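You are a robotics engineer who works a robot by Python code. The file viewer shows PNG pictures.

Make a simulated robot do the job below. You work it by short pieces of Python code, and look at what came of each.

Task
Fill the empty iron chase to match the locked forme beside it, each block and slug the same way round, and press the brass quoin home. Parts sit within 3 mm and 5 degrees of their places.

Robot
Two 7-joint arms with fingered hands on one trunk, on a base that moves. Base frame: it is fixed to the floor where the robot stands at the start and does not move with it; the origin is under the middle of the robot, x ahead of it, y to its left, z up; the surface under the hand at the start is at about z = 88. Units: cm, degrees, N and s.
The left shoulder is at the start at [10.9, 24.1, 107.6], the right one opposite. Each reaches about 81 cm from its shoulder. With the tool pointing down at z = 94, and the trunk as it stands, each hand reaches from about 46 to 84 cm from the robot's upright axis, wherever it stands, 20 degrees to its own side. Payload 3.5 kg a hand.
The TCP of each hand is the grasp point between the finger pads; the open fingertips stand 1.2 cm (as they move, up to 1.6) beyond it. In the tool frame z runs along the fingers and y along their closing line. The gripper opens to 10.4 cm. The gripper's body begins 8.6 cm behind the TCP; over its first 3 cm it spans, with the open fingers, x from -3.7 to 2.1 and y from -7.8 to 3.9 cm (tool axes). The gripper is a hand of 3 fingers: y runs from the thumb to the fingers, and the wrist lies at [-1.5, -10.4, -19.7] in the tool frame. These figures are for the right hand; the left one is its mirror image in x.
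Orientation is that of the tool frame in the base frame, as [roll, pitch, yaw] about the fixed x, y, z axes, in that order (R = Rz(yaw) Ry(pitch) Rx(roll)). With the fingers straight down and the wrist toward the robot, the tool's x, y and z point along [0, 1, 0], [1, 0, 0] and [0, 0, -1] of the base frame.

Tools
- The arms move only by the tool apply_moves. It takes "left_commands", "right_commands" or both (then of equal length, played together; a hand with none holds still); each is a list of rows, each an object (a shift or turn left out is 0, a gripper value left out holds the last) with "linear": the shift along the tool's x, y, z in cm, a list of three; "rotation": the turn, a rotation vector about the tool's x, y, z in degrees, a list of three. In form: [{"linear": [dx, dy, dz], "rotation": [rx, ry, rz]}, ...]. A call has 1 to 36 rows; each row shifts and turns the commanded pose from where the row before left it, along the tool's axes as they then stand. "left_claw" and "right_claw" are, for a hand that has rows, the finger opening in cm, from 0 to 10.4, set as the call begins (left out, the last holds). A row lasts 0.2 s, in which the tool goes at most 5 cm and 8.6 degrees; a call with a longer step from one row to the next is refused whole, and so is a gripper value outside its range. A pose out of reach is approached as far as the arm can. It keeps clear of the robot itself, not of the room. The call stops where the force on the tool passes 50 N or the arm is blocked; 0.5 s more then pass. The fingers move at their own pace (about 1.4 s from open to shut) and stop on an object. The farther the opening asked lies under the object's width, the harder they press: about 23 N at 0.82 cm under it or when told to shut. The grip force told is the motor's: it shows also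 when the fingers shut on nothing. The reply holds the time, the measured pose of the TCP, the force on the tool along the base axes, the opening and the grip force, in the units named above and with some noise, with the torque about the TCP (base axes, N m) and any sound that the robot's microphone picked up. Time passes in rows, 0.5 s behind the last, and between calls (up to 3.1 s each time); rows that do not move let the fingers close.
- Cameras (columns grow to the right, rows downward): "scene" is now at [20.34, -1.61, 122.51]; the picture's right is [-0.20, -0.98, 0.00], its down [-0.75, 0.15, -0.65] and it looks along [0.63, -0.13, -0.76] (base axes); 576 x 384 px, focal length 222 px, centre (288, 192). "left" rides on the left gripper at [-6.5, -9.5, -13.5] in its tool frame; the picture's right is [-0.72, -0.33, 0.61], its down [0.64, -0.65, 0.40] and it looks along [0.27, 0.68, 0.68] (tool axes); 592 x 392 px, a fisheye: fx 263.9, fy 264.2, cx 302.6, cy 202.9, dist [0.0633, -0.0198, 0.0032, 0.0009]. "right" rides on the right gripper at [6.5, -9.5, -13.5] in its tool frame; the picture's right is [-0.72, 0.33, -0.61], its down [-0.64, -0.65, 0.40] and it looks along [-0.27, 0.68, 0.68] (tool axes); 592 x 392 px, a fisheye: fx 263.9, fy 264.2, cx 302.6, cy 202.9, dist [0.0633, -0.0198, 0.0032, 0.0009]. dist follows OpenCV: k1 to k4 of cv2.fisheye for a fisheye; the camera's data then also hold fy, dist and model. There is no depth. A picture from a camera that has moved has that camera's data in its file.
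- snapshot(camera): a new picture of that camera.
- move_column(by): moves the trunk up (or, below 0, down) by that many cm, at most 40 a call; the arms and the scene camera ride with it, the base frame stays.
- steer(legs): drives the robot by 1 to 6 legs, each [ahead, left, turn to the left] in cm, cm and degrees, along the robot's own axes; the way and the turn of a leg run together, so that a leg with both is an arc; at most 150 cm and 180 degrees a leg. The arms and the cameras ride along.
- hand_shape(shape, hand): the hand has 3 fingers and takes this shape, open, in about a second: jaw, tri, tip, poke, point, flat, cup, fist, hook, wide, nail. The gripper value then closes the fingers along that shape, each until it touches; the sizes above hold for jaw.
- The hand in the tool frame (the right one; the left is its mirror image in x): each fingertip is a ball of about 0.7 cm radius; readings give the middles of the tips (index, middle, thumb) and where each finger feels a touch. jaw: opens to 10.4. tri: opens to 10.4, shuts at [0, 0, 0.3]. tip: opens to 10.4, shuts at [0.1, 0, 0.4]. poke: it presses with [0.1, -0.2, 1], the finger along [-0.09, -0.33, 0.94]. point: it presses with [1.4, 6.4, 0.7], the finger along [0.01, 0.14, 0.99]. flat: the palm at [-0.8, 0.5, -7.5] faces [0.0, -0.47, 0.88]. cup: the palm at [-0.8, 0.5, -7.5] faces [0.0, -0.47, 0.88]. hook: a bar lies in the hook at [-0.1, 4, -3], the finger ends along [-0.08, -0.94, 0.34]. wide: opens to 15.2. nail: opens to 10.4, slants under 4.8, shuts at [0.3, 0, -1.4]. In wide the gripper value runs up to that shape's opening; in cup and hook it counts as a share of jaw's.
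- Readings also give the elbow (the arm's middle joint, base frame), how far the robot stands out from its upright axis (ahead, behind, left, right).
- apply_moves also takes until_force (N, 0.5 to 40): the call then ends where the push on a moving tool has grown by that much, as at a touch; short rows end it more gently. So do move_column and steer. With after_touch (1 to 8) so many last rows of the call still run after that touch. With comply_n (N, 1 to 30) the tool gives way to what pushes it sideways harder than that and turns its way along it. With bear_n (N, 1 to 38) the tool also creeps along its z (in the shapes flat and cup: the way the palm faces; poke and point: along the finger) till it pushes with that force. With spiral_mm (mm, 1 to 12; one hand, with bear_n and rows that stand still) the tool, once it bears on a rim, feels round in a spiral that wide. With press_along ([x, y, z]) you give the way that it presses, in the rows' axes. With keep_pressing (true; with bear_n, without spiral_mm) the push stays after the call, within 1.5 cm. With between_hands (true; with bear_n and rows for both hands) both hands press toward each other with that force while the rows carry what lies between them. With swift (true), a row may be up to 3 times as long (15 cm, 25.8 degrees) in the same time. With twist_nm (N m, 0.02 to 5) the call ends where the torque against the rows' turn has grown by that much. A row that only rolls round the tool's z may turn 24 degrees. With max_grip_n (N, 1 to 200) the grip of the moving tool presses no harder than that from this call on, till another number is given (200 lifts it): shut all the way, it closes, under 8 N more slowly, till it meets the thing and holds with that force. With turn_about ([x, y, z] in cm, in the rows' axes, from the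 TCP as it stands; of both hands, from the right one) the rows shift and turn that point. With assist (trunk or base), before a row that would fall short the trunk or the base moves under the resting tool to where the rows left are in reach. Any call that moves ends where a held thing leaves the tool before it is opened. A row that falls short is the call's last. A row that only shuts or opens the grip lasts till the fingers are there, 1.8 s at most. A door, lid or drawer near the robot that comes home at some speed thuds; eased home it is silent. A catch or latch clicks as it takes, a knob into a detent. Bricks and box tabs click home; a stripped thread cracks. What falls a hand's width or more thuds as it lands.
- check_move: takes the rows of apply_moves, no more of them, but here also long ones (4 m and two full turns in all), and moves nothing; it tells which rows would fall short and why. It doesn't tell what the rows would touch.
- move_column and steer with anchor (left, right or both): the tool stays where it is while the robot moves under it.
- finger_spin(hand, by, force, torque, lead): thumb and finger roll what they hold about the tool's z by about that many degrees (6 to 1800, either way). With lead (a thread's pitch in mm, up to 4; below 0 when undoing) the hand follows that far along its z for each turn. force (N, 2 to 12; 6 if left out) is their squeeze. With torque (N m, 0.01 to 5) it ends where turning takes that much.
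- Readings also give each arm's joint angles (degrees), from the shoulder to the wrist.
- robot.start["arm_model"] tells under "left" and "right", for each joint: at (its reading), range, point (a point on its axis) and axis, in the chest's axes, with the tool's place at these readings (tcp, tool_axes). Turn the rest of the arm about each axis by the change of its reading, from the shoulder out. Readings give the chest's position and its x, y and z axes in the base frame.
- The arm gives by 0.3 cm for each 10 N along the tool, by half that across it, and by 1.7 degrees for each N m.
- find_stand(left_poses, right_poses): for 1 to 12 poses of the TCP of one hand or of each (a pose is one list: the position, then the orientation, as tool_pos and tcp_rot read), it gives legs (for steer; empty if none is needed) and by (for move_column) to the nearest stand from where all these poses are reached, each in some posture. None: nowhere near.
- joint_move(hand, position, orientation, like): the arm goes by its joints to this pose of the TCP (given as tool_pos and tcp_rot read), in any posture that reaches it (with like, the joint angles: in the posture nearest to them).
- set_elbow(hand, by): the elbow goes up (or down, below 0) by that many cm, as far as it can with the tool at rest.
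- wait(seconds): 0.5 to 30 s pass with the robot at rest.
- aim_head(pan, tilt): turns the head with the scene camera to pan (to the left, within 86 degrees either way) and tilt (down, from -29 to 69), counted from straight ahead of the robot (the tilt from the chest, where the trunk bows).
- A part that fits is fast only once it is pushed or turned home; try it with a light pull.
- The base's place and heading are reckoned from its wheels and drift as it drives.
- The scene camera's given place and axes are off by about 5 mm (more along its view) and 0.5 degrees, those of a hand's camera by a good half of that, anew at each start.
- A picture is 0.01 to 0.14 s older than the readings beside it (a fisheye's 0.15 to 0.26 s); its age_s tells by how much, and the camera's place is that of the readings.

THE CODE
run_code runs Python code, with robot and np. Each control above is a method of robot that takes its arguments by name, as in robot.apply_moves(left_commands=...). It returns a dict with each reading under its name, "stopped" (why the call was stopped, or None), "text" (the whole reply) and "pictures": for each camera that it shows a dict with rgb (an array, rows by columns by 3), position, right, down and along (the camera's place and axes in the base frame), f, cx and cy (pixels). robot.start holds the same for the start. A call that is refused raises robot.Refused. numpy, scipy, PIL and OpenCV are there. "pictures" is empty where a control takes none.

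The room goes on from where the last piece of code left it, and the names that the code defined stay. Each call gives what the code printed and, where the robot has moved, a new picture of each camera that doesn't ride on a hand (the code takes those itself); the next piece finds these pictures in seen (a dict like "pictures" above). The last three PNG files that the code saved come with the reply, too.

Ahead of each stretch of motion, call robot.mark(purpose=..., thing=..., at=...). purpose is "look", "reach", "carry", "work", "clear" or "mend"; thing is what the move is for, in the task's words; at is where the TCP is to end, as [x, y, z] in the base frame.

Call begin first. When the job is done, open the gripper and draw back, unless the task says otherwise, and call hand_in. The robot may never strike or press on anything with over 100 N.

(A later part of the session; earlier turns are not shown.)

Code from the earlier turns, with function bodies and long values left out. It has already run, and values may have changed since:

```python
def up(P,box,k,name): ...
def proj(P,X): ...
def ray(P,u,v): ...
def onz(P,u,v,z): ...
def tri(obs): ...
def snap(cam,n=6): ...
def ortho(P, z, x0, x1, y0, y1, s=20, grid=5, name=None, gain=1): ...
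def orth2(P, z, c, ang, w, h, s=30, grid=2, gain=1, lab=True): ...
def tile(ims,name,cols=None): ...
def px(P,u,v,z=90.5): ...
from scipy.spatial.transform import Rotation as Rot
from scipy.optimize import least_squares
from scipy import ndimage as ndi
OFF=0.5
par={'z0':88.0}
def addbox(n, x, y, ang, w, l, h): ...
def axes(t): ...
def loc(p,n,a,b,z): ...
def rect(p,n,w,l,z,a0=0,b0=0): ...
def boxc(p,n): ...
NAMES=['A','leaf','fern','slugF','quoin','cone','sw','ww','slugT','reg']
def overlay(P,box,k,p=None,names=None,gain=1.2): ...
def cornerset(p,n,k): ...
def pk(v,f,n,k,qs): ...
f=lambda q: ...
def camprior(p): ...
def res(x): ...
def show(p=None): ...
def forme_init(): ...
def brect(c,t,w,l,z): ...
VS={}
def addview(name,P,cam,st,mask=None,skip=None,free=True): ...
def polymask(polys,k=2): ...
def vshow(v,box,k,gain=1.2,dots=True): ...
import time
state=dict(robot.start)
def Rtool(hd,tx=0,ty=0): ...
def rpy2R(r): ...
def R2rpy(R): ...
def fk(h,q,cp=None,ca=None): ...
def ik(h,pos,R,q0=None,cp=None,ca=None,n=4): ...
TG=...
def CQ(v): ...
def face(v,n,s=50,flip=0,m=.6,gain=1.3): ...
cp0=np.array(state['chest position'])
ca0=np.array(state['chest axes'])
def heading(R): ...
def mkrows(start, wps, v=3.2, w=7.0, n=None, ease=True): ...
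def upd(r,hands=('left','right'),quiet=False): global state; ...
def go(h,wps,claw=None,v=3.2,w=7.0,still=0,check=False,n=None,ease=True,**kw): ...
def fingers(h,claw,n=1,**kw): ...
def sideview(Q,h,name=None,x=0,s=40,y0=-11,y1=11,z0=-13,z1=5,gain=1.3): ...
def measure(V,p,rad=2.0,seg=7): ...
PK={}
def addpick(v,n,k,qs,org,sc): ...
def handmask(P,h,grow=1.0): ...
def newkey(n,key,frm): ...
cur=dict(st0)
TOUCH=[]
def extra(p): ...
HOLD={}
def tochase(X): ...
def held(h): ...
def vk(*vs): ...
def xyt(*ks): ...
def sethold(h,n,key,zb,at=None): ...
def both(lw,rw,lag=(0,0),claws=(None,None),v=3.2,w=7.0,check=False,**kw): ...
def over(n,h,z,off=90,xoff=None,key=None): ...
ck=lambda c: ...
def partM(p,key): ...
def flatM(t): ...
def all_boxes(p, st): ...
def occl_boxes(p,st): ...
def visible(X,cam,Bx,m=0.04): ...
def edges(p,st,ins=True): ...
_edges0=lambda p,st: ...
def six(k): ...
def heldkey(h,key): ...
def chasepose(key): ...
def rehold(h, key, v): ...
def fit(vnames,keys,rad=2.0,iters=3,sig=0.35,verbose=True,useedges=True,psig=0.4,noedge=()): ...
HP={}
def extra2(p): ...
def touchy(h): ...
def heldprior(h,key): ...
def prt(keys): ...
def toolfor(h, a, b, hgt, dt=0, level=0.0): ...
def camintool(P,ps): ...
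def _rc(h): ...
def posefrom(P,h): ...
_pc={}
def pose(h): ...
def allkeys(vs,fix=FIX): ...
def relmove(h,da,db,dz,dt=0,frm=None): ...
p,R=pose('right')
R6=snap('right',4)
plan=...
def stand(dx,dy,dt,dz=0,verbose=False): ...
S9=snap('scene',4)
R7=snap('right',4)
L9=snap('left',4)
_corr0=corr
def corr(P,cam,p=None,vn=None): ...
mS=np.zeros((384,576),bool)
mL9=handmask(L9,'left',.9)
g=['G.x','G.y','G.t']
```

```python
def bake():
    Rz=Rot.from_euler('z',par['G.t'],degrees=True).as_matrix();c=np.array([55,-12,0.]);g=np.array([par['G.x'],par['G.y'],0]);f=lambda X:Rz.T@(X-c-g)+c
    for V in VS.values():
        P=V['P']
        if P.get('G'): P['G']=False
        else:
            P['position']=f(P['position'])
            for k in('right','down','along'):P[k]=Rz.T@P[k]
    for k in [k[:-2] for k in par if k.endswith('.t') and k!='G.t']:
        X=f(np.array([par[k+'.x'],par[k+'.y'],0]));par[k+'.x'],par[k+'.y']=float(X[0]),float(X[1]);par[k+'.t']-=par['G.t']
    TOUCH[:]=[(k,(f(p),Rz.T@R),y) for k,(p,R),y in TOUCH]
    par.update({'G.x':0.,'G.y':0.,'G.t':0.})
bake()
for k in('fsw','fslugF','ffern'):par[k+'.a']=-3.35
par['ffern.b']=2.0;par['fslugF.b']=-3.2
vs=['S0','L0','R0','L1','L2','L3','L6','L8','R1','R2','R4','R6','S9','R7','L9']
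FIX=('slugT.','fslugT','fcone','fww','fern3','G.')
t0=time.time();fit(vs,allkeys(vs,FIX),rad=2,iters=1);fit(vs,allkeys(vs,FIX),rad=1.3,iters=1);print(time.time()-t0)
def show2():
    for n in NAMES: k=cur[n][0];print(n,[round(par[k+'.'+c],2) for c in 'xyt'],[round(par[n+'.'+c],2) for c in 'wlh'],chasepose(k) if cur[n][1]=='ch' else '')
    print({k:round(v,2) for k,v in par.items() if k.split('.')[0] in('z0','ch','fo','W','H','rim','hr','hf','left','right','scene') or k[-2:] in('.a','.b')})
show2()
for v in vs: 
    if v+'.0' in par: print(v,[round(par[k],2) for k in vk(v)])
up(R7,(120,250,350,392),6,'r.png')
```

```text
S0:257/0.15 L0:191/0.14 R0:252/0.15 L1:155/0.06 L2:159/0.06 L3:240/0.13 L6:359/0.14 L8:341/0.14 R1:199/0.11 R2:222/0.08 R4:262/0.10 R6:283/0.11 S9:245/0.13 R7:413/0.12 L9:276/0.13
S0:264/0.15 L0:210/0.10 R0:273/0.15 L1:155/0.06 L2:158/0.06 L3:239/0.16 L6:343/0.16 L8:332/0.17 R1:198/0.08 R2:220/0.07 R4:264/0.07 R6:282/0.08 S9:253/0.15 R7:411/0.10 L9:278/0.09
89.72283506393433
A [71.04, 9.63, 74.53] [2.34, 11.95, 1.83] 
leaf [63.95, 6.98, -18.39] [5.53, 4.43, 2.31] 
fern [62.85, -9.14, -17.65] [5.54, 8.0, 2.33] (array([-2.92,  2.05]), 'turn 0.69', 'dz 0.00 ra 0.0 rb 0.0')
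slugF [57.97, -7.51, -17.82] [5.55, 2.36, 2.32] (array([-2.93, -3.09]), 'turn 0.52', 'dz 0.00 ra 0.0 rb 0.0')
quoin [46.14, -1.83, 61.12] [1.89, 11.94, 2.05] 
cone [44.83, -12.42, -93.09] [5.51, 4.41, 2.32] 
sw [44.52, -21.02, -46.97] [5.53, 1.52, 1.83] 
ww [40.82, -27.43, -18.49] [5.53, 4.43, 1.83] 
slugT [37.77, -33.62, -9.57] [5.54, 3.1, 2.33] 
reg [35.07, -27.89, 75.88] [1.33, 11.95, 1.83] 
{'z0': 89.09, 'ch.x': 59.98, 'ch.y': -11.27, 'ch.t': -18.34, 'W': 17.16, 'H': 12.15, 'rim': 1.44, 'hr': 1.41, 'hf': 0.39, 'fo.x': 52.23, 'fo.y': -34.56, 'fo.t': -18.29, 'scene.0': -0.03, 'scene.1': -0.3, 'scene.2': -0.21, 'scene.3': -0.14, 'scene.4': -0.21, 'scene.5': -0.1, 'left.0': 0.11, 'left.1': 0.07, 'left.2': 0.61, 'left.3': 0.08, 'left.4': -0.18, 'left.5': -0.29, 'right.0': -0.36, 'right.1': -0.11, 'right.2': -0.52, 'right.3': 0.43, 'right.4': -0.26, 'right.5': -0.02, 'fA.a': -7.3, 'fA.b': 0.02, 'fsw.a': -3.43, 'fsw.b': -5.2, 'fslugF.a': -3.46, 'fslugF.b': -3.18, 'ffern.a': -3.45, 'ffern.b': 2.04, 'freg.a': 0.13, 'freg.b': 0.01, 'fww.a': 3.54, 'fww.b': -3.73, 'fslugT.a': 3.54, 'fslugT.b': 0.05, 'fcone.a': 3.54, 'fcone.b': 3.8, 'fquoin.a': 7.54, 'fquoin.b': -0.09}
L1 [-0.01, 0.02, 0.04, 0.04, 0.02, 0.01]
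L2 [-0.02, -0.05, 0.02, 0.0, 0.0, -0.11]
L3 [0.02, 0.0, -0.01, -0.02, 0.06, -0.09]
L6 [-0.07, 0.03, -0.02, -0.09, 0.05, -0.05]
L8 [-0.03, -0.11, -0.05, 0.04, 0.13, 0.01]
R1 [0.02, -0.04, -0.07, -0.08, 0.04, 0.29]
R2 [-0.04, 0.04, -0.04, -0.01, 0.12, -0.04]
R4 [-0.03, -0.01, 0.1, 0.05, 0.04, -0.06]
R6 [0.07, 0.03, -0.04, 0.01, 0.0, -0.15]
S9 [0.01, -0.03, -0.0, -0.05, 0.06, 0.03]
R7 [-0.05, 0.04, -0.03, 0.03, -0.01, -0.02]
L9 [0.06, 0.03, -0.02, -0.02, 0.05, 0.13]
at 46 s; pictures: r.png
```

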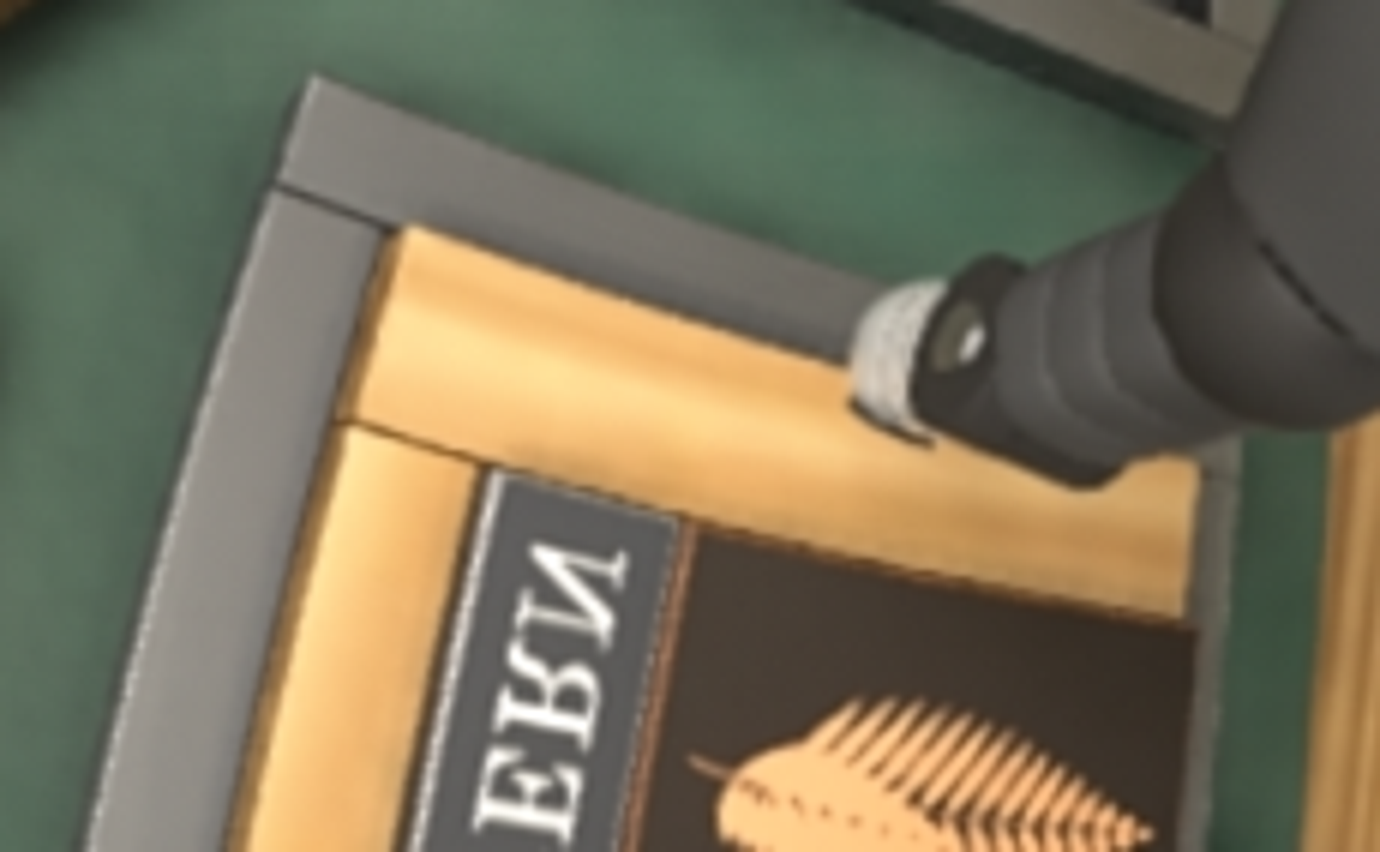

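```python
pw,Rw=over('ww','right',94.6,off=0)
wps=[(pw+[1.5,.5,1.5],Rtool(-8)),(pw,Rw)]
go('right',wps+[(pw-[0,0,3.9],Rw),(pw,Rw),(loc(par,'ch',5.2,-3.8,94),Rw)],check=True)
print(ik('right',pw-[0,0,3.9],Rw,q0=state['right_joint angles']))
```

```text
21 every row is in reach
right fingertips at the last pose, as now bent (base frame): [[58.8, -15.6, 93.6], [58.2, -17.2, 93.6], [50.7, -13.5, 93.7]]
(array([ 122.2054793 ,   48.48344674, -101.45406434,  140.85010964,
         61.82652979,  -84.49279988,   95.56311371]), np.float64(0.014711835633971318), np.float64(3.149890356371543), array([ 19.56059355, -50.89206283, 113.73780442]))
at 46 s; pictures: scene
```

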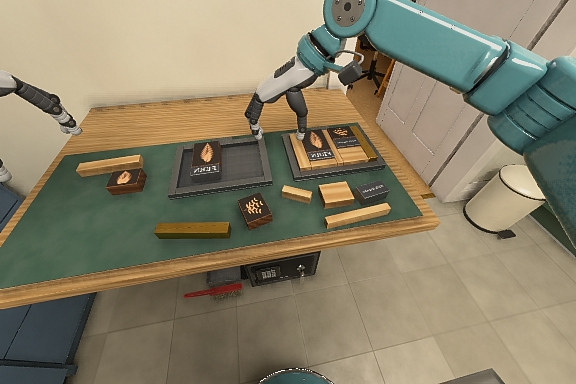

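```python
robot.mark(purpose='reach',thing='wide wood block',at=pw.tolist())
go('right',wps,claw=5.7)
nv=[10]
def look(h,n=3,grow=.9,skip=None):
    nv[0]+=1;v='%s%d'%(h[0].upper(),nv[0]);P=snap(h,n);addview(v,P,h,cur,handmask(P,h,grow),skip);return v
def relkey(key,v,z):
    # where the part is, in the nominal frame of view v (so that the view's pose noise cancels)
    h=VS[v]['cam'];e=np.array([par[k] for k in vk(v)]);Q=corr(VS[v]['P'],h);Rv=Rot.from_rotvec(np.radians(e[3:])).as_matrix()
    X=np.array([par[key+'.x'],par[key+'.y'],z]);return Q['position']+Rv.T@(X-Q['position']-e[:3]),par[key+'.t']-e[5]
def overv(key,v,hc,off=90,xoff=None,yoff=0):
    h=VS[v]['cam'];X,t=relkey(key,v,par['z0']+hc+.38);R=Rtool(t+off);xo=(-.2 if h=='right' else .2) if xoff is None else xoff
    return X-R[:,0]*xo+R[:,1]*yoff,R
v=look('right');fit([v],vk(v),rad=2.5,iters=2);fit([v],vk(v)+xyt('ww'),rad=1.3,iters=2);prt(vk(v)+xyt('ww'))
vshow(v,(0,60,400,392),3).save('r.png');print(overv('ww',v,1.35,0)[0],pose('right')[0])
```

```text
t 49.0 stopped: None chest [11.39, -1.18, 107.9]
right [ 40.79447952 -27.3025752   94.60951734] hd -18.47 rot [179.7, -0.1, 71.5] F [0.1, -0.2, 0.3] T [0.04, -0.02, 0.01] open 5.7 grip 0.0 
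   tips [[0.58, 3.44, 0.39], [-1.16, 3.57, 0.39], [0.0, -3.62, 0.35]] q [115.8, 48.8, -84.9, 139.6, 67.8, -93.6, 89.8]
  > right joints allow a turn about the tool's z of: [120.0, -250.0]
R11:399/0.22
R11:401/0.20
R11.0=-0.01(0.02) R11.1=-0.01(0.02) R11.2=0.07(0.02) R11.3=0.01(0.05) R11.4=0.01(0.05) R11.5=0.60(0.03) ww.x=40.83(0.02) ww.y=-27.41(0.02) ww.t=-18.49(0.42)
[ 40.80549558 -27.28754634  90.75126149] [ 40.79447952 -27.3025752   94.60951734]
at 49 s; pictures: scene, r.png
```

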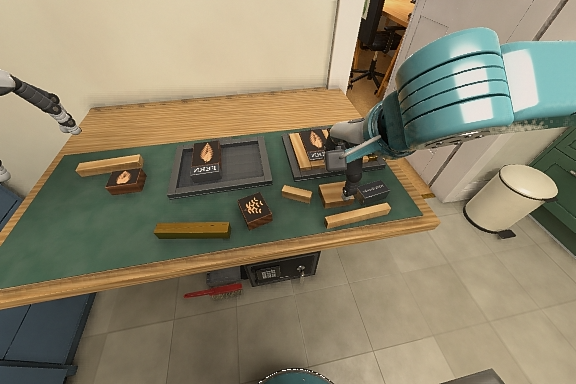

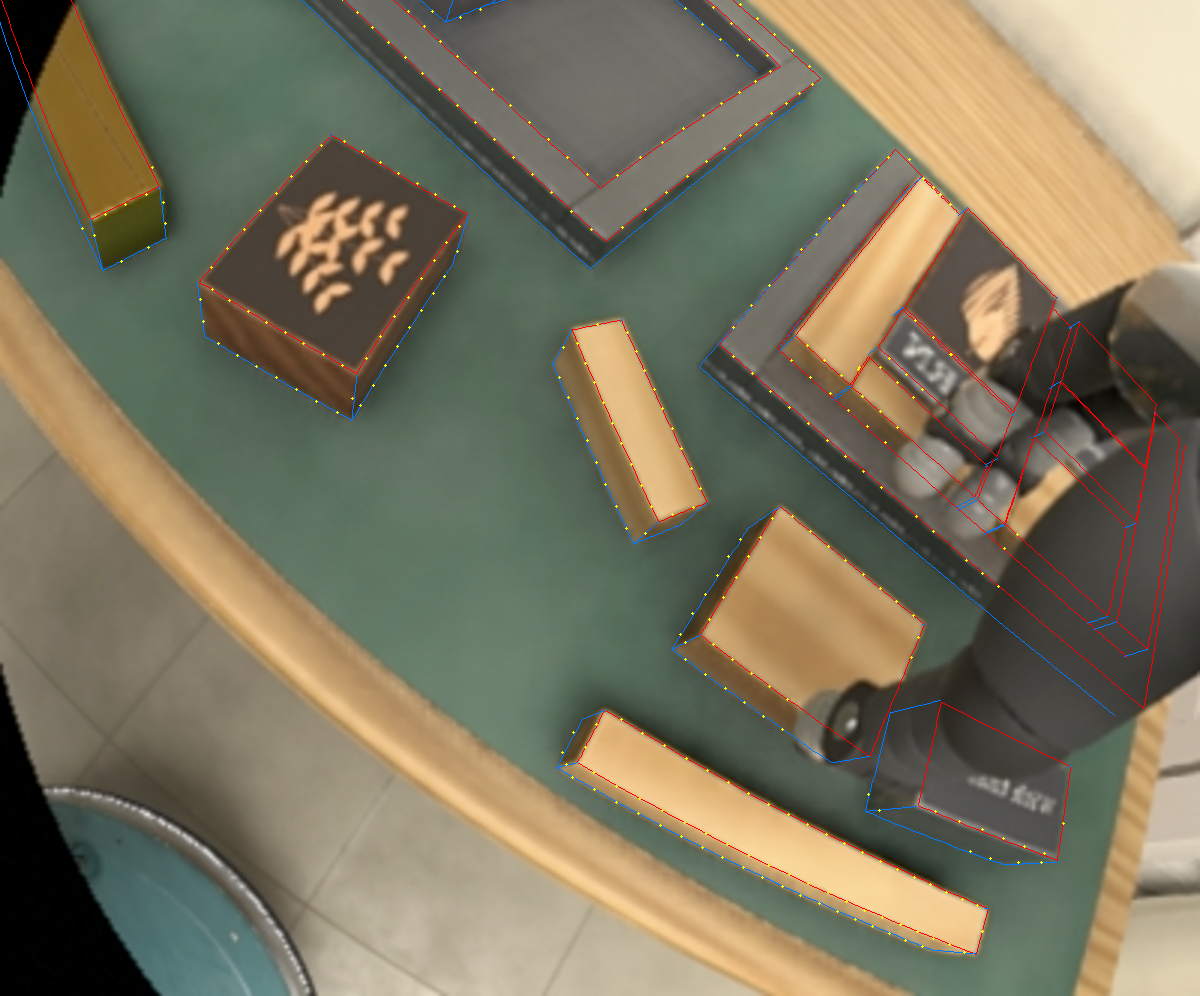

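```python
import inspect
VPRI=[.08,.3]
def fit(vnames,keys,rad=2.0,iters=3,sig=0.35,verbose=True,useedges=True,psig=0.4,noedge=()):
    wk=np.array([8. if k.endswith(('.ra','.rb','.t')) else 1.5 for k in keys])
    for it in range(iters):
        M={v:measure(VS[v],par,rad) for v in vnames}
        for v in vnames:
            m=M[v];m['w']=np.minimum(1,m['g']/0.05)**.5*np.array([m['lab'][e][0] not in noedge for e in m['ei']])
        x0=np.array([par[k] for k in keys])
        def res(x,split=False):
            p=dict(par);p.update(zip(keys,x));r=[];cache={}
            for v in vnames:
                V=VS[v];m=M[v];kk=str(V['st'])
                if kk not in cache: cache[kk]=edges(p,V['st'])[0]
                E=cache[kk];Q=corr(V['P'],V['cam'],p,v)
                X=E[m['ei'],0]*(1-m['t'])+E[m['ei'],1]*m['t']
                e=((proj(Q,X)-m['uv'])*m['nr']).sum(1)
                if split: r.append(e); continue
                e=e/sig*m['w']
                if useedges or v not in PK: r.append(0.6*np.sign(e)*np.sqrt(2*np.log1p(e*e/2)))
                if v in PK: r.append(((proj(Q,E[[i for i,_ in PK[v]],0])-np.array([u for _,u in PK[v]]))/(psig if (noedge or not useedges) else 1.0)).ravel())
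            if split: return r
            vp=[p['%s.%d'%(v,i)]/VPRI[i>=3] for v in vnames if v+'.0' in p for i in range(6)]
            return np.concatenate(r+[camprior(p),vp,[(p['z0']-88.2)/.5],(x-x0)/wk,extra(p),extra2(p)])
        o=least_squares(res,x0,max_nfev=10);par.update(zip(keys,map(float,o.x)))
    if verbose: print(' '.join('%s:%d/%.2f'%(v,len(e),np.median(np.abs(e))) for v,e in zip(vnames,res(o.x,True))))
    fit.sd=dict(zip(keys,np.sqrt(np.diag(np.linalg.inv(o.jac.T@o.jac)))));fit.M=M
fit([v],vk(v),rad=1.5,iters=1);fit([v],vk(v)+xyt('ww'),rad=1.3,iters=1);prt(vk(v)+xyt('ww'))
nk=[0]
def grab(h,n,T,wide=None):
    robot.mark(purpose='reach',thing=LABEL[n],at=T[0].tolist())
    go(h,[T],v=1.4,until_force=5)
    if state['stopped']: return
    fingers(h,0,n=2)
    nk[0]+=1;key='%s_%d'%(n,nk[0]);newkey(n,key,cur[n][0]);cur[n]=(key,'mat')
    v=look(h,grow=.85);fit([v],vk(v),rad=2.5,iters=1,noedge=(n,));fit([v],vk(v)+xyt(key),rad=3,iters=2);fit([v],vk(v)+xyt(key),rad=1.3,iters=1);prt(vk(v)+xyt(key))
    X,t=relkey(key,v,par['z0']);p,R=pose(h);e=np.array([par[k] for k in vk(v)])
    HOLD[h]=dict(n=n,p=R.T@(X-p),R=R.T@Rot.from_rotvec(np.radians(e[3:])).as_matrix().T@flatM(par[key+'.t']))
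    print('in tool',HOLD[h]['p'].round(2),'turn',round(t-heading(R),2),'touch y',touchy(h) if h+'_touch' in state else None)
    return v
LABEL=dict(ww='wide wood block',sw='small wood spacer',slugT='text slug',cone='sprig block',reg='thin wood strip',A='thick wood strip',quoin='brass quoin')
v=grab('right','ww',overv('ww',v,1.35,0))
vshow(v,(150,150,400,392),4).save('r.png')
```

```text
R11:401/0.20
R11:403/0.20
R11.0=-0.01(0.02) R11.1=-0.04(0.03) R11.2=0.08(0.02) R11.3=0.06(0.06) R11.4=0.04(0.06) R11.5=0.65(0.03) ww.x=40.83(0.02) ww.y=-27.42(0.02) ww.t=-18.43(0.42)
t 51.0 stopped: None chest [11.39, -1.19, 107.9]
right [ 40.96203923 -27.22380483  90.68875257] hd -18.90 rot [179.8, 0.4, 71.1] F [0.0, -0.1, 0.8] T [-0.01, 0.01, 0.0] open 5.7 grip 0.0 
   tips [[0.58, 3.44, 0.39], [-1.16, 3.57, 0.39], [0.0, -3.62, 0.35]] q [110.6, 48.4, -88.9, 140.9, 59.9, -92.8, 92.2]
  > right joints allow a turn about the tool's z of: [120.0, -250.0]
t 52.5 stopped: None chest [11.39, -1.19, 107.9]
right [ 40.95842351 -27.2121976   90.70091504] hd -18.89 rot [179.7, 0.4, 71.1] F [-0.1, 0.7, 0.2] T [-0.01, 0.03, 0.02] open 3.57 grip 23.0 
   tips [[0.54, 2.56, 0.37], [-1.18, 2.57, 0.37], [0.01, -2.84, 0.3]] q [110.6, 48.4, -88.9, 140.9, 59.9, -92.8, 92.2]
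  > left_mean force: [0.02, -0.12, -0.05]
  > right_mean force: [-0.06, -0.15, 0.0]
  > right_touch: [[0.58, 2.1, 0.44], [-1.1, 2.1, 0.34], [0.06, -2.3, 0.3]]
  > right joints allow a turn about the tool's z of: [120.0, -250.0]
R12:328/0.24
R12:377/0.25
R12:375/0.28
R12.0=-0.10(0.01) R12.1=-0.06(0.02) R12.2=-0.01(0.02) R12.3=0.04(0.06) R12.4=0.19(0.05) R12.5=-0.00(0.04) ww_1.x=40.72(0.02) ww_1.y=-27.44(0.02) ww_1.t=-18.22(0.50)
in tool [-0.17 -0.03  1.58] turn 0.67 touch y -0.09999999999999987
at 52 s; pictures: scene, r.png
```

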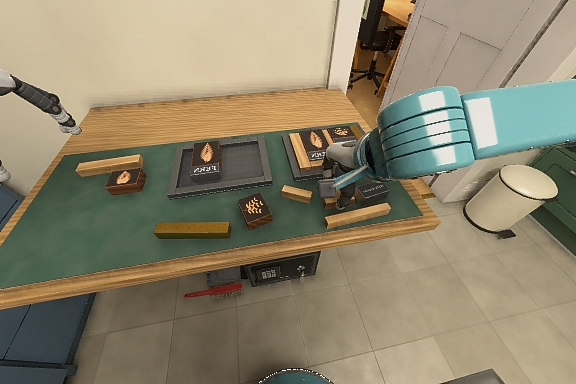

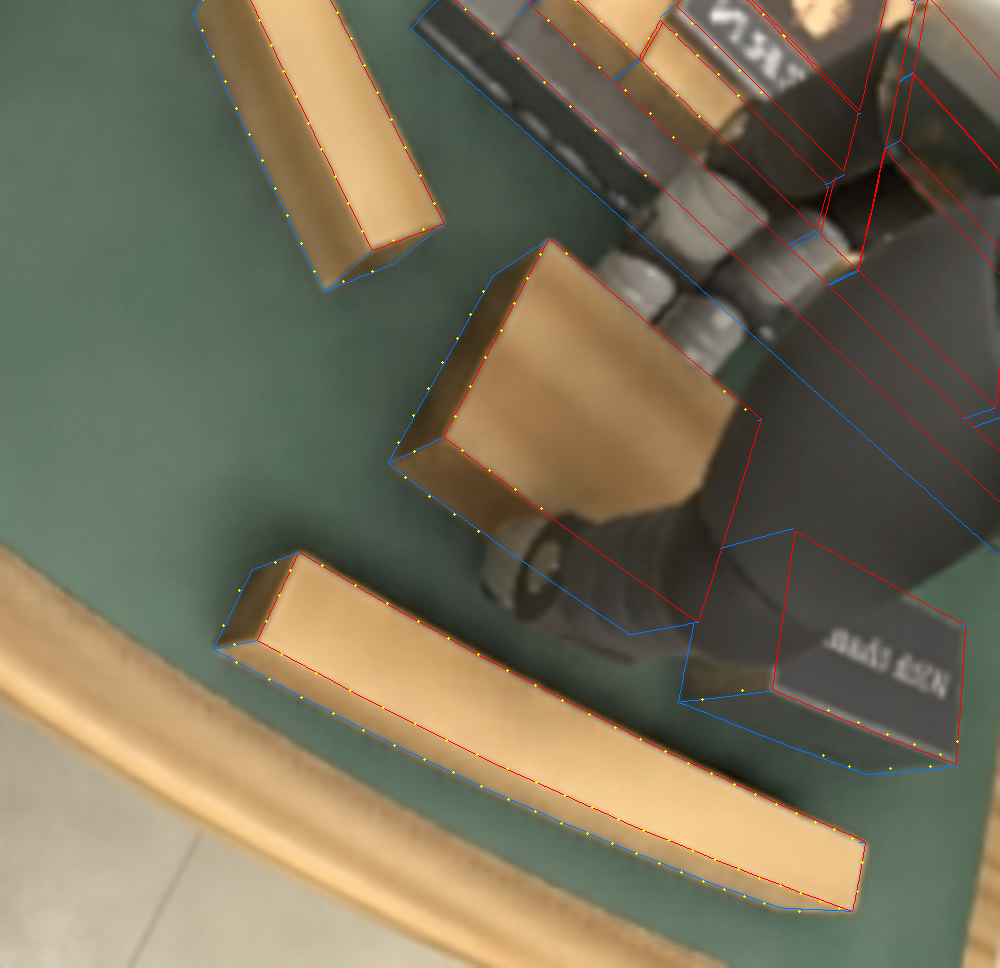

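```python
p,R=pose('right');T=toolfor('right',5.2,-1.65,-0.3);Ta=toolfor('right',5.2,-1.65,0.7)
robot.mark(purpose='carry',thing='wide wood block',at=toolfor('right',5.2,-1.65,0)[0].tolist())
wps=[(p+[0,0,2.6],R),((p+T[0])/2*[1,1,0]+[0,0,95.0],T[1]),(Ta[0]+[0,0,2.0],T[1]),Ta]
go('right',wps,v=2.4);print(held('right'))
def lookheld(h,picks=None,tilt=True,rad=3,grow=.8):
    n=HOLD[h]['n'];nk[0]+=1;key='%s_%d'%(n,nk[0]);heldkey(h,key);HP.clear();heldprior(h,key)
    v=look(h,grow=grow);fit([v],vk(v),rad=2.5,iters=2,noedge=(n,))
    # carry the part along with the view's correction
    e=np.array([par[k] for k in vk(v)]);Q=corr(VS[v]['P'],h);Rv=Rot.from_rotvec(np.radians(e[3:])).as_matrix()
    cx=lambda X:Q['position']+e[:3]+Rv@(X-Q['position'])
    X=cx(np.array([par[key+'.x'],par[key+'.y'],par['z0']+par['hf']+par[key+'.dz']]))
    par[key+'.x'],par[key+'.y'],par[key+'.dz']=float(X[0]),float(X[1]),float(X[2]-par['z0']-par['hf']);par[key+'.t']+=float(e[5])
    nn,(p,R),y,z=HP[key];HP[key]=(nn,(cx(p),Rv@R),y,z)
    print('by hand pose',chasepose(key))
    ks=six(key) if tilt else xyt(key)+[key+'.dz']
    fit([v],ks,rad=rad,iters=2);fit([v],ks,rad=1.3,iters=1);print('by picture',chasepose(key),[round(float(fit.sd[k]),2) for k in ks],'view',e.round(2))
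    return v,key
v,key=lookheld('right')
vshow(v,(100,100,420,392),3.5).save('r.png')
```

```text
t 55.3 stopped: None chest [11.34, -1.15, 108.05]
right [ 56.93357956 -15.74176402  91.84670173] hd -19.40 rot [-179.7, -0.1, 70.7] F [-0.7, -0.1, -0.1] T [-0.02, 0.01, 0.0] open 3.53 grip 23.1 
   tips [[0.47, 2.46, 0.37], [-1.18, 2.57, 0.37], [0.01, -2.84, 0.3]] q [111.3, 13.6, -90.4, 97.8, 60.2, -87.5, 86.3]
  > right_touch: [[0.49, 2.11, 0.38], [-1.11, 2.11, 0.37], [0.0, -2.38, 0.3]]
  > right joints allow a turn about the tool's z of: [90.0, -140.0]
(array([ 5.38, -1.52,  0.79]), np.float64(-0.39))
R13:269/0.18
by hand pose (array([ 5.27, -1.44]), 'turn -0.28', 'dz 0.77 ra -0.2 rb 0.6')
R13:309/0.13
R13:259/0.17
by picture (array([ 5.25, -1.53]), 'turn -0.60', 'dz 0.83 ra -1.0 rb 0.5') [0.04, 0.04, 0.45, 0.06, 0.66, 0.69] view [0.15 0.02 0.04 0.18 0.24 0.11]
at 55 s; pictures: scene, r.png
```

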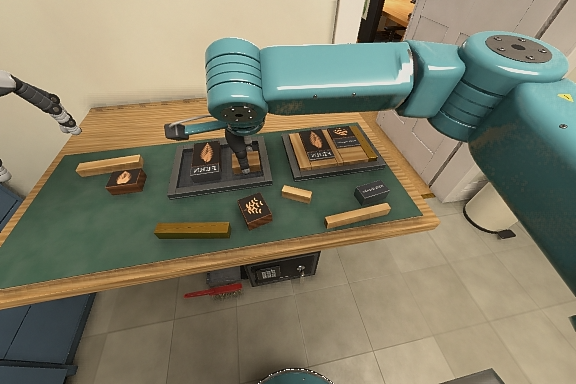

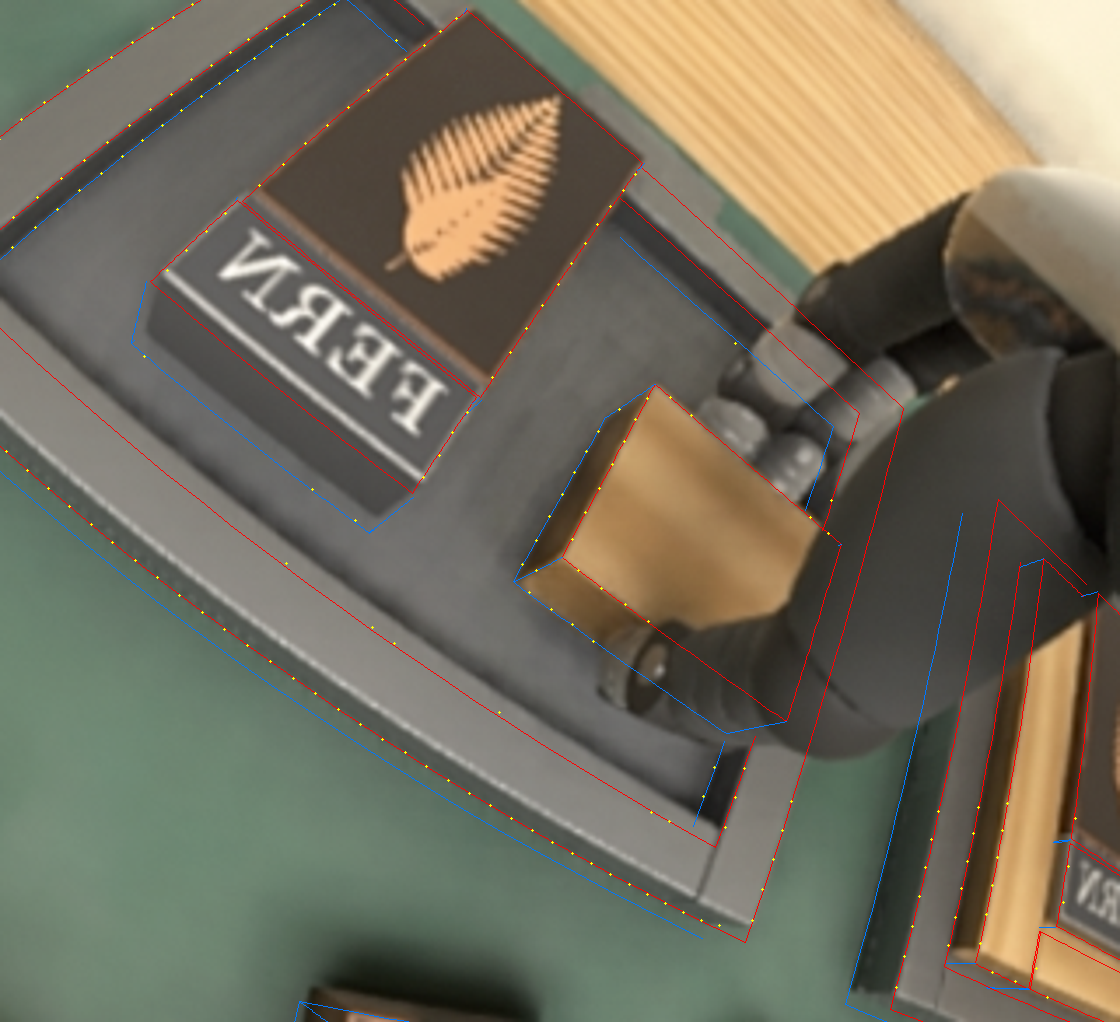

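```python
import itertools
def profiles(V,rad=9,only=None,noedge=()):
    Q=CQ(V['name']);E,lab=edges(par,V['st']);Bx=occl_boxes(par,V['st'])
    if 'lin' not in V: V['lin']=(V['P']['rgb']/255.)**1.6
    if 'sp' not in V: V['sp']=[ndi.spline_filter(V['lin'][...,c]) for c in range(3)]
    S=[]
    for ei,(e,lb) in enumerate(zip(E,lab)):
        if lb[1]=='o' or lb[0] in noedge or (only and lb[0]!=only) or ((e-Q['position'])@Q['along']).min()<-2: continue
        q=proj(Q,e);L=np.linalg.norm(q[1]-q[0]);n=int(L/7)
        S+=[(ei,(i+.5)/n,1/n) for i in range(n)]
    S=np.array(S);ei=S[:,0].astype(int);t=S[:,1:2];dt=S[:,2:3];pt=lambda t:E[ei,0]*(1-t)+E[ei,1]*t
    q=proj(Q,pt(t));tg=proj(Q,pt(t+dt/2))-proj(Q,pt(t-dt/2));nr=np.stack([-tg[:,1],tg[:,0]],1);nr/=np.linalg.norm(nr,axis=1,keepdims=True)
    Hh,Ww=V['lin'].shape[:2];ok=visible(pt(t),Q['position'],Bx)&(q[:,0]>9)&(q[:,0]<Ww-9)&(q[:,1]>9)&(q[:,1]<Hh-9)&(np.hypot(q[:,0]-Q['cx'],q[:,1]-Q['cy'])<285)
    if V.get('mask') is not None: ok&=~V['mask'][np.clip(q[:,1].astype(int),0,Hh-1),np.clip(q[:,0].astype(int),0,Ww-1)]
    ei,t,q,tg,nr=ei[ok],t[ok],q[ok],tg[ok],nr[ok]
    s=np.arange(-rad-.75,rad+.76,.25);u=np.linspace(-.5,.5,5)
    G=q[:,None,None,:]+nr[:,None,None,:]*s[None,:,None,None]+tg[:,None,None,:]*u[None,None,:,None]-OFF
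    pr=np.stack([ndi.map_coordinates(V['sp'][c],[G[...,1],G[...,0]],order=3,mode='nearest',prefilter=False).mean(2) for c in range(3)],-1)
    g=np.linalg.norm(pr[:,6:]-pr[:,:-6],axis=-1);g=g/(g.max(1,keepdims=True)+.02);g=ndi.gaussian_filter1d(np.sqrt(g),2,axis=1)
    return ei,t,nr,g,rad
def coarse(v,keys,rng,steps,only=None,noedge=(),pen=0.01):
    V=VS[v];ei,t,nr,g,rad=profiles(V,only=only,noedge=noedge)
    def f(p):
        E=edges(p,V['st'])[0];return (proj(corr(V['P'],V['cam'],p,v),E[ei,0]*(1-t)+E[ei,1]*t)*nr).sum(1)
    f0=f(par);J=np.stack([(f({**par,k:par[k]+.01})-f0)/.01 for k in keys])
    D=np.array(list(itertools.product(*[np.linspace(-r,r,n) for r,n in zip(rng,steps)])))
    sc=np.concatenate([g[np.arange(len(g)),np.clip(np.round((D[i:i+2000]@J+rad)*4).astype(int),0,g.shape[1]-1)].mean(1) for i in range(0,len(D),2000)])
    sc-=pen*((D/rng)**2).sum(1)
    d=D[sc.argmax()]
    for k,x in zip(keys,d): par[k]+=float(x)
    return d
def align(v,noedge=()):
    for k in vk(v):par[k]=0.
    coarse(v,[v+'.%d'%i for i in(0,1,2,5)],np.array([.5,.5,.24,1.0]),[21,21,7,9],noedge=noedge)
    fit([v],vk(v),rad=1.8,iters=2,noedge=noedge);print('view',[round(par[k],2) for k in vk(v)])
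def fitheld(h,v,key,tilt=True):
    n=HOLD[h]['n'];heldkey(h,key);HP.clear();heldprior(h,key);align(v,(n,))
    e=np.array([par[k] for k in vk(v)]);Q=corr(VS[v]['P'],h);Rv=Rot.from_rotvec(np.radians(e[3:])).as_matrix()
    cx=lambda X:Q['position']+e[:3]+Rv@(X-Q['position'])
    X=cx(np.array([par[key+'.x'],par[key+'.y'],par['z0']+par['hf']+par[key+'.dz']]))
    par[key+'.x'],par[key+'.y'],par[key+'.dz']=float(X[0]),float(X[1]),float(X[2]-par['z0']-par['hf']);par[key+'.t']+=float(e[5])
    nn,(p,R),y,z=HP[key];HP[key]=(nn,(cx(p),Rv@R),y,z)
    print('by hand pose',chasepose(key))
    ks=six(key) if tilt else xyt(key)+[key+'.dz']
    coarse(v,xyt(key),np.array([.3,.3,2.]),[13,13,9],only=n,pen=.03)
    fit([v],ks,rad=1.8,iters=2);fit([v],ks,rad=1.3,iters=1);print('by picture',chasepose(key),[round(float(fit.sd[k]),2) for k in ks])
def lookheld(h,tilt=True,grow=.8):
    n=HOLD[h]['n'];nk[0]+=1;key='%s_%d'%(n,nk[0]);heldkey(h,key);v=look(h,grow=grow);fitheld(h,v,key,tilt);return v,key
fitheld('right',v,key)
vshow(v,(100,100,420,392),3.5).save('r.png')
print(state['robot x, y, heading'])
```

```text
R13:391/0.17
view [-0.18, 0.13, 0.05, 0.14, 0.26, 0.14]
by hand pose (array([ 5.27, -1.79]), 'turn -0.25', 'dz 0.78 ra -0.2 rb 0.6')
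R13:412/0.17
R13:413/0.17
by picture (array([ 5.25, -1.87]), 'turn -0.58', 'dz 0.84 ra -1.1 rb 0.5') [0.04, 0.04, 0.45, 0.06, 0.66, 0.69]
[2.65, 1.85, -18.0]
at 55 s; pictures: r.png
```

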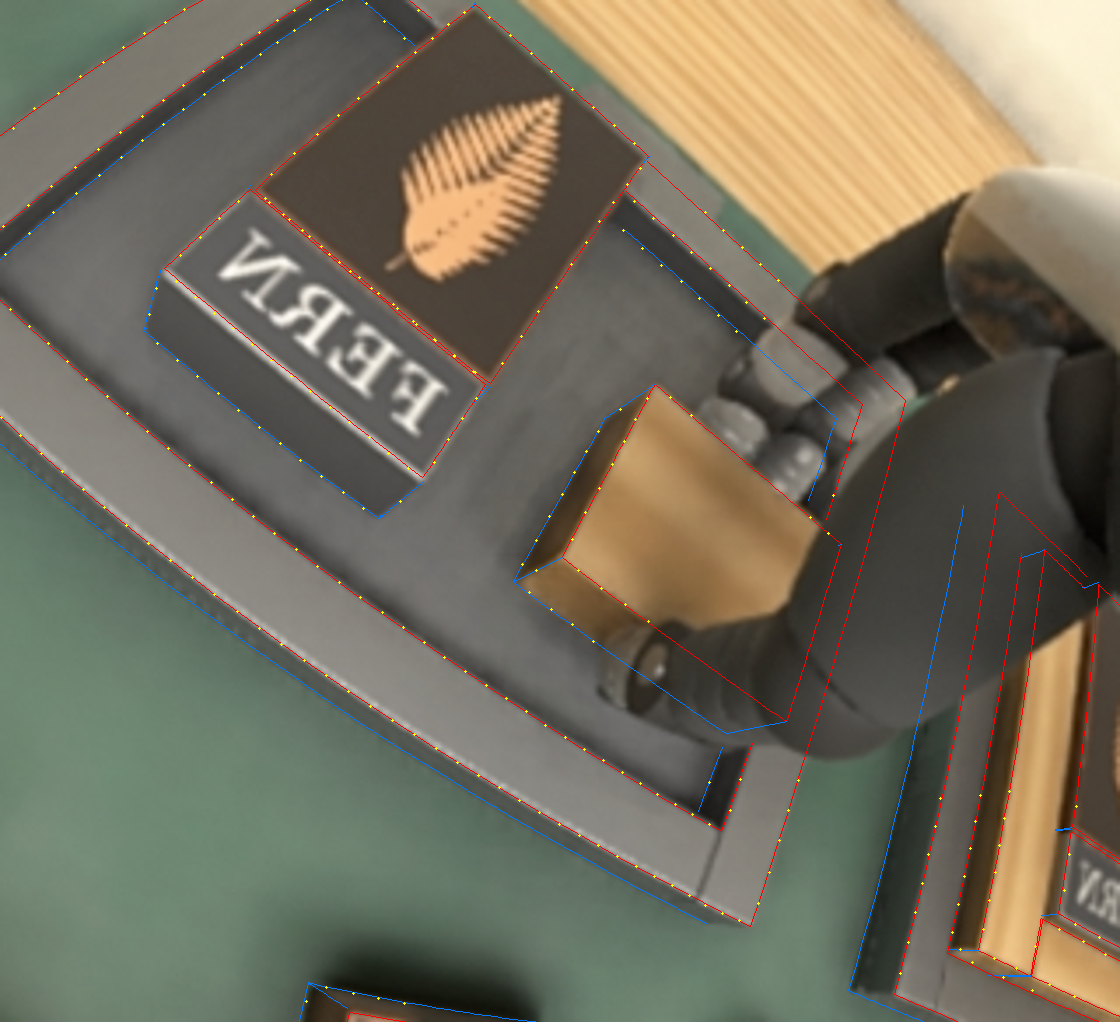

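```python
go('right',[relmove('right',0,.2,-1.15,.5)],n=6,ease=False,until_force=2.5);print(held('right'),state['right_tool_pos'])
p,R=pose('right')
robot.mark(purpose='clear',thing='wide wood block',at=(p+[0,0,3]).tolist())
fingers('right',5.2)
def settle(h,a,b,dt=0):
    n=HOLD[h]['n'];nk[0]+=1;key='%s_%d'%(n,nk[0]);X=loc(par,'ch',a,b,0)
    par.update({key+'.x':float(X[0]),key+'.y':float(X[1]),key+'.t':par['ch.t']+dt});cur[n]=(key,'ch');HP.clear()
    v=look(h);align(v,(n,));coarse(v,xyt(key),np.array([.5,.5,3.]),[21,21,9],only=n);fit([v],xyt(key),rad=1.5,iters=2);print(n,chasepose(key));return v
v=settle('right',5.25,-1.67)
vshow(v,(100,100,420,392),3).save('r.png')
```

```text
t 57.0 stopped: stopped in row 6 (right hand): the force on the tool changed by as much as was asked; the commanded pose now lies on the row's line, as far along as the tool got chest [11.34, -1.15, 108.04]
right [ 56.89403393 -15.62810409  91.27928502] hd -18.87 rot [-179.7, -0.1, 71.1] F [-0.3, -0.1, 1.5] T [0.01, -0.07, 0.0] open 3.54 grip 22.9 
   tips [[0.47, 2.46, 0.37], [-1.17, 2.5, 0.39], [0.01, -2.84, 0.3]] q [110.5, 13.7, -90.8, 97.8, 59.3, -86.8, 86.1]
  > right_touch: [[0.52, 2.06, 0.37], [-1.1, 2.17, 0.38], [-0.02, -2.36, 0.39]]
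  > right joints allow a turn about the tool's z of: [90.0, -140.0]
  > stopped in row 6 (right hand): the force on the tool changed by as much as was asked; the commanded pose now lies on the row's line, as far along as the tool got
(array([ 5.28, -1.59,  0.22]), np.float64(0.14)) [56.93, -15.59, 91.18]
t 58.1 stopped: None chest [11.34, -1.15, 108.05]
right [ 56.88435645 -15.60506837  91.26233216] hd -18.86 rot [-179.6, -0.1, 71.2] F [0.0, 0.9, -0.7] T [0.0, 0.01, -0.04] open 5.15 grip 0.0 
   tips [[0.55, 3.32, 0.4], [-1.08, 3.34, 0.41], [0.01, -3.48, 0.3]] q [110.5, 13.6, -90.8, 97.8, 59.3, -86.8, 86.1]
  > left_mean force: [-0.05, 0.03, -0.14]
  > right_mean force: [-0.17, 0.31, 0.01]
  > right joints allow a turn about the tool's z of: [90.0, -140.0]
R14:394/0.19
view [-0.02, -0.1, -0.2, 0.24, 0.18, 0.09]
R14:393/0.13
ww (array([ 5.33, -1.72]), 'turn -0.27', 'dz 0.00 ra 0.0 rb 0.0')
at 58 s; pictures: scene, r.png
```

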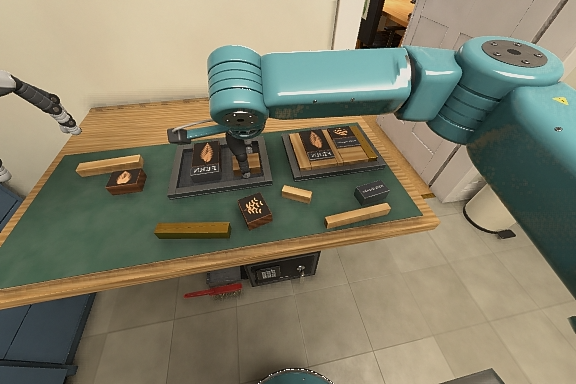

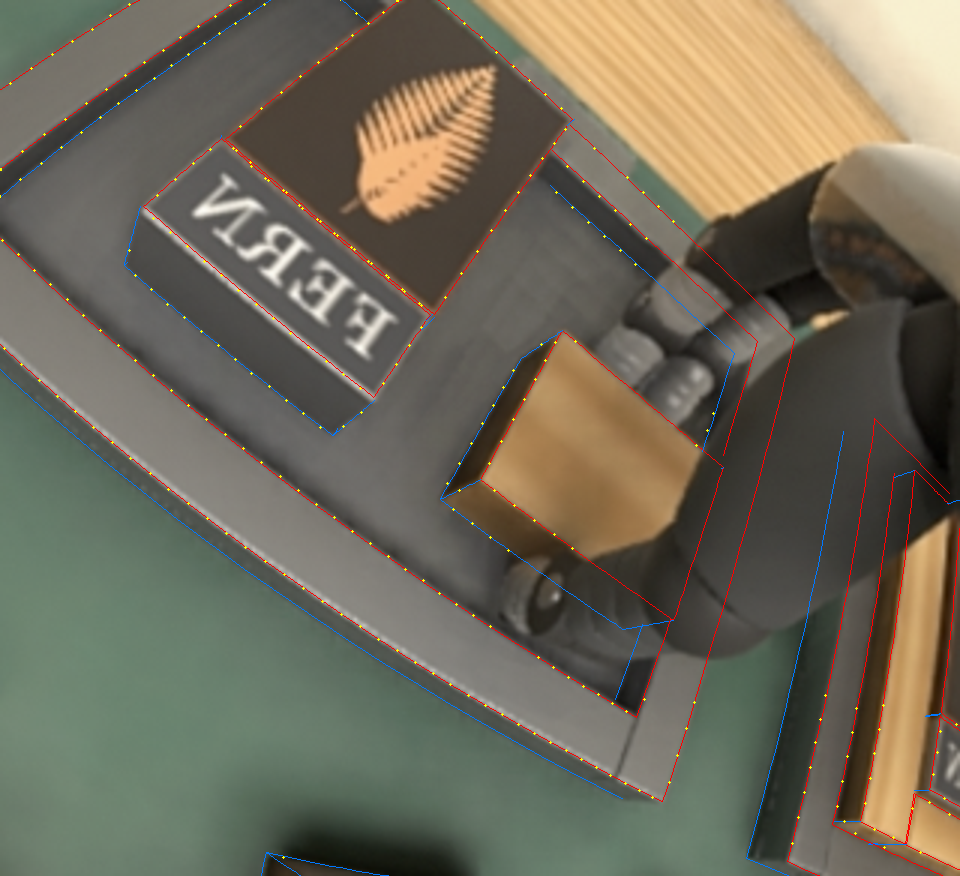

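```python
def truepose(v):
    V=VS[v];h=V['cam'];p0=dict(par)
    for k in ck(h):p0[k]=0.
    Qn=corr(V['P'],h,p0);pn,Rn=posefrom(Qn,h);Q=corr(V['P'],h);e=np.array([par[k] for k in vk(v)]);Rv=Rot.from_rotvec(np.radians(e[3:])).as_matrix()
    return Q['position']+e[:3]+Rv@(pn-Q['position']),Rv@Rn
def align(v,noedge=()):
    for k in vk(v):par[k]=0.
    coarse(v,[v+'.%d'%i for i in(0,1,2,5)],np.array([.5,.5,.32,1.0]),[21,21,9,9],noedge=noedge)
    fit([v],vk(v),rad=1.8,iters=2,noedge=noedge);h=VS[v]['cam']
    _pc[(h,state['time'])]=T=truepose(v);print('view',[round(par[k],2) for k in vk(v)],'true',T[0].round(2),R2rpy(T[1]).round(2),'read',state[h+'_tool_pos'],state[h+'_tcp_rot'])
def fitheld(h,v,key,tilt=True):
    n=HOLD[h]['n'];HP.clear();heldkey(h,key);align(v,(n,));heldkey(h,key);heldprior(h,key)
    print('by hand pose',chasepose(key))
    ks=six(key) if tilt else xyt(key)+[key+'.dz']
    coarse(v,xyt(key),np.array([.3,.3,2.]),[13,13,9],only=n,pen=.03)
    fit([v],ks,rad=1.8,iters=2);fit([v],ks,rad=1.3,iters=1);print('by picture',chasepose(key),[round(float(fit.sd[k]),2) for k in ks])
def hoverlook(h,n):
    v=look(h);align(v);key=cur[n][0];old=[par[k] for k in xyt(key)];fit([v],xyt(key),rad=1.5,iters=2);print(n,'moved',(np.array([par[k] for k in xyt(key)])-old).round(2));return v
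def grippose(h,n,hc,off,xoff=None,yoff=0,tipz=.38):
    p,R=over(n,h,par['z0']+hc+tipz,off,xoff,cur[n][0]);return p+R[:,1]*yoff,R
def grab(h,n,T,claw=0):
    robot.mark(purpose='reach',thing=LABEL[n],at=T[0].tolist())
    go(h,[T],v=1.4,until_force=5)
    if state['stopped']: return
    fingers(h,claw,n=2);return aftergrab(h,n)
def aftergrab(h,n):
    nk[0]+=1;key='%s_%d'%(n,nk[0]);newkey(n,key,cur[n][0]);cur[n]=(key,'mat');HP.clear()
    v=look(h,grow=.85);align(v,(n,));coarse(v,xyt(key),np.array([.4,.4,4.]),[17,17,17],only=n,pen=.02);fit([v],xyt(key),rad=1.5,iters=2);prt(xyt(key))
    sethold(h,n,key,par['z0']);print('touch y',touchy(h));return v
_pc[('right',state['time'])]=truepose(v)
p,R=pose('right');ps,Rs=over('sw','right',94.2)
robot.mark(purpose='reach',thing='small wood spacer',at=ps.tolist())
go('right',[(p+[0,0,2.4],R),((p+ps)/2*[1,1,0]+[0,0,95.3],Rtool(15)),(ps,Rs)],v=2.6)
fingers
```

```text
t 60.9 stopped: None chest [11.19, -1.07, 108.28]
right [ 44.38646123 -20.76021699  94.28398206] hd 42.69 rot [179.7, 0.4, 132.6] F [-1.1, 0.0, 0.7] T [0.01, -0.01, 0.02] open 5.23 grip 0.1 
   tips [[0.6, 3.24, 0.4], [-1.08, 3.34, 0.41], [0.01, -3.48, 0.3]] q [105.8, 47.0, -78.6, 122.8, 86.7, -64.1, 17.4]
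  > right joints allow a turn about the tool's z of: [190.0, -180.0]
at 61 s; pictures: scene
```

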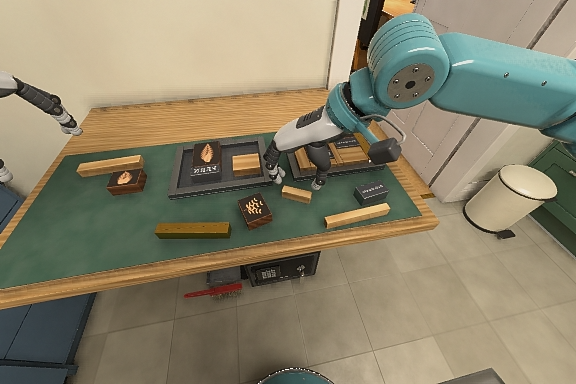

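```python
v=hoverlook('right','sw')
vshow(v,(0,60,400,392),3).save('r0.png')
T=grippose('right','sw',1.4,90,xoff=-.25);print(T[0],pose('right')[0])
```

```text
R15:265/0.19
view [0.13, 0.04, 0.01, -0.06, -0.15, -0.34] true [ 44.56 -20.81  94.32] [179.58   0.37 132.35] read [44.53, -20.67, 94.39] [179.7, 0.4, 132.6]
R15:265/0.13
sw moved [ 0.01  0.01 -0.26]
[ 44.36495749 -20.82385757  90.86688181] [ 44.55860662 -20.80951011  94.32376954]
at 61 s; pictures: r0.png
```

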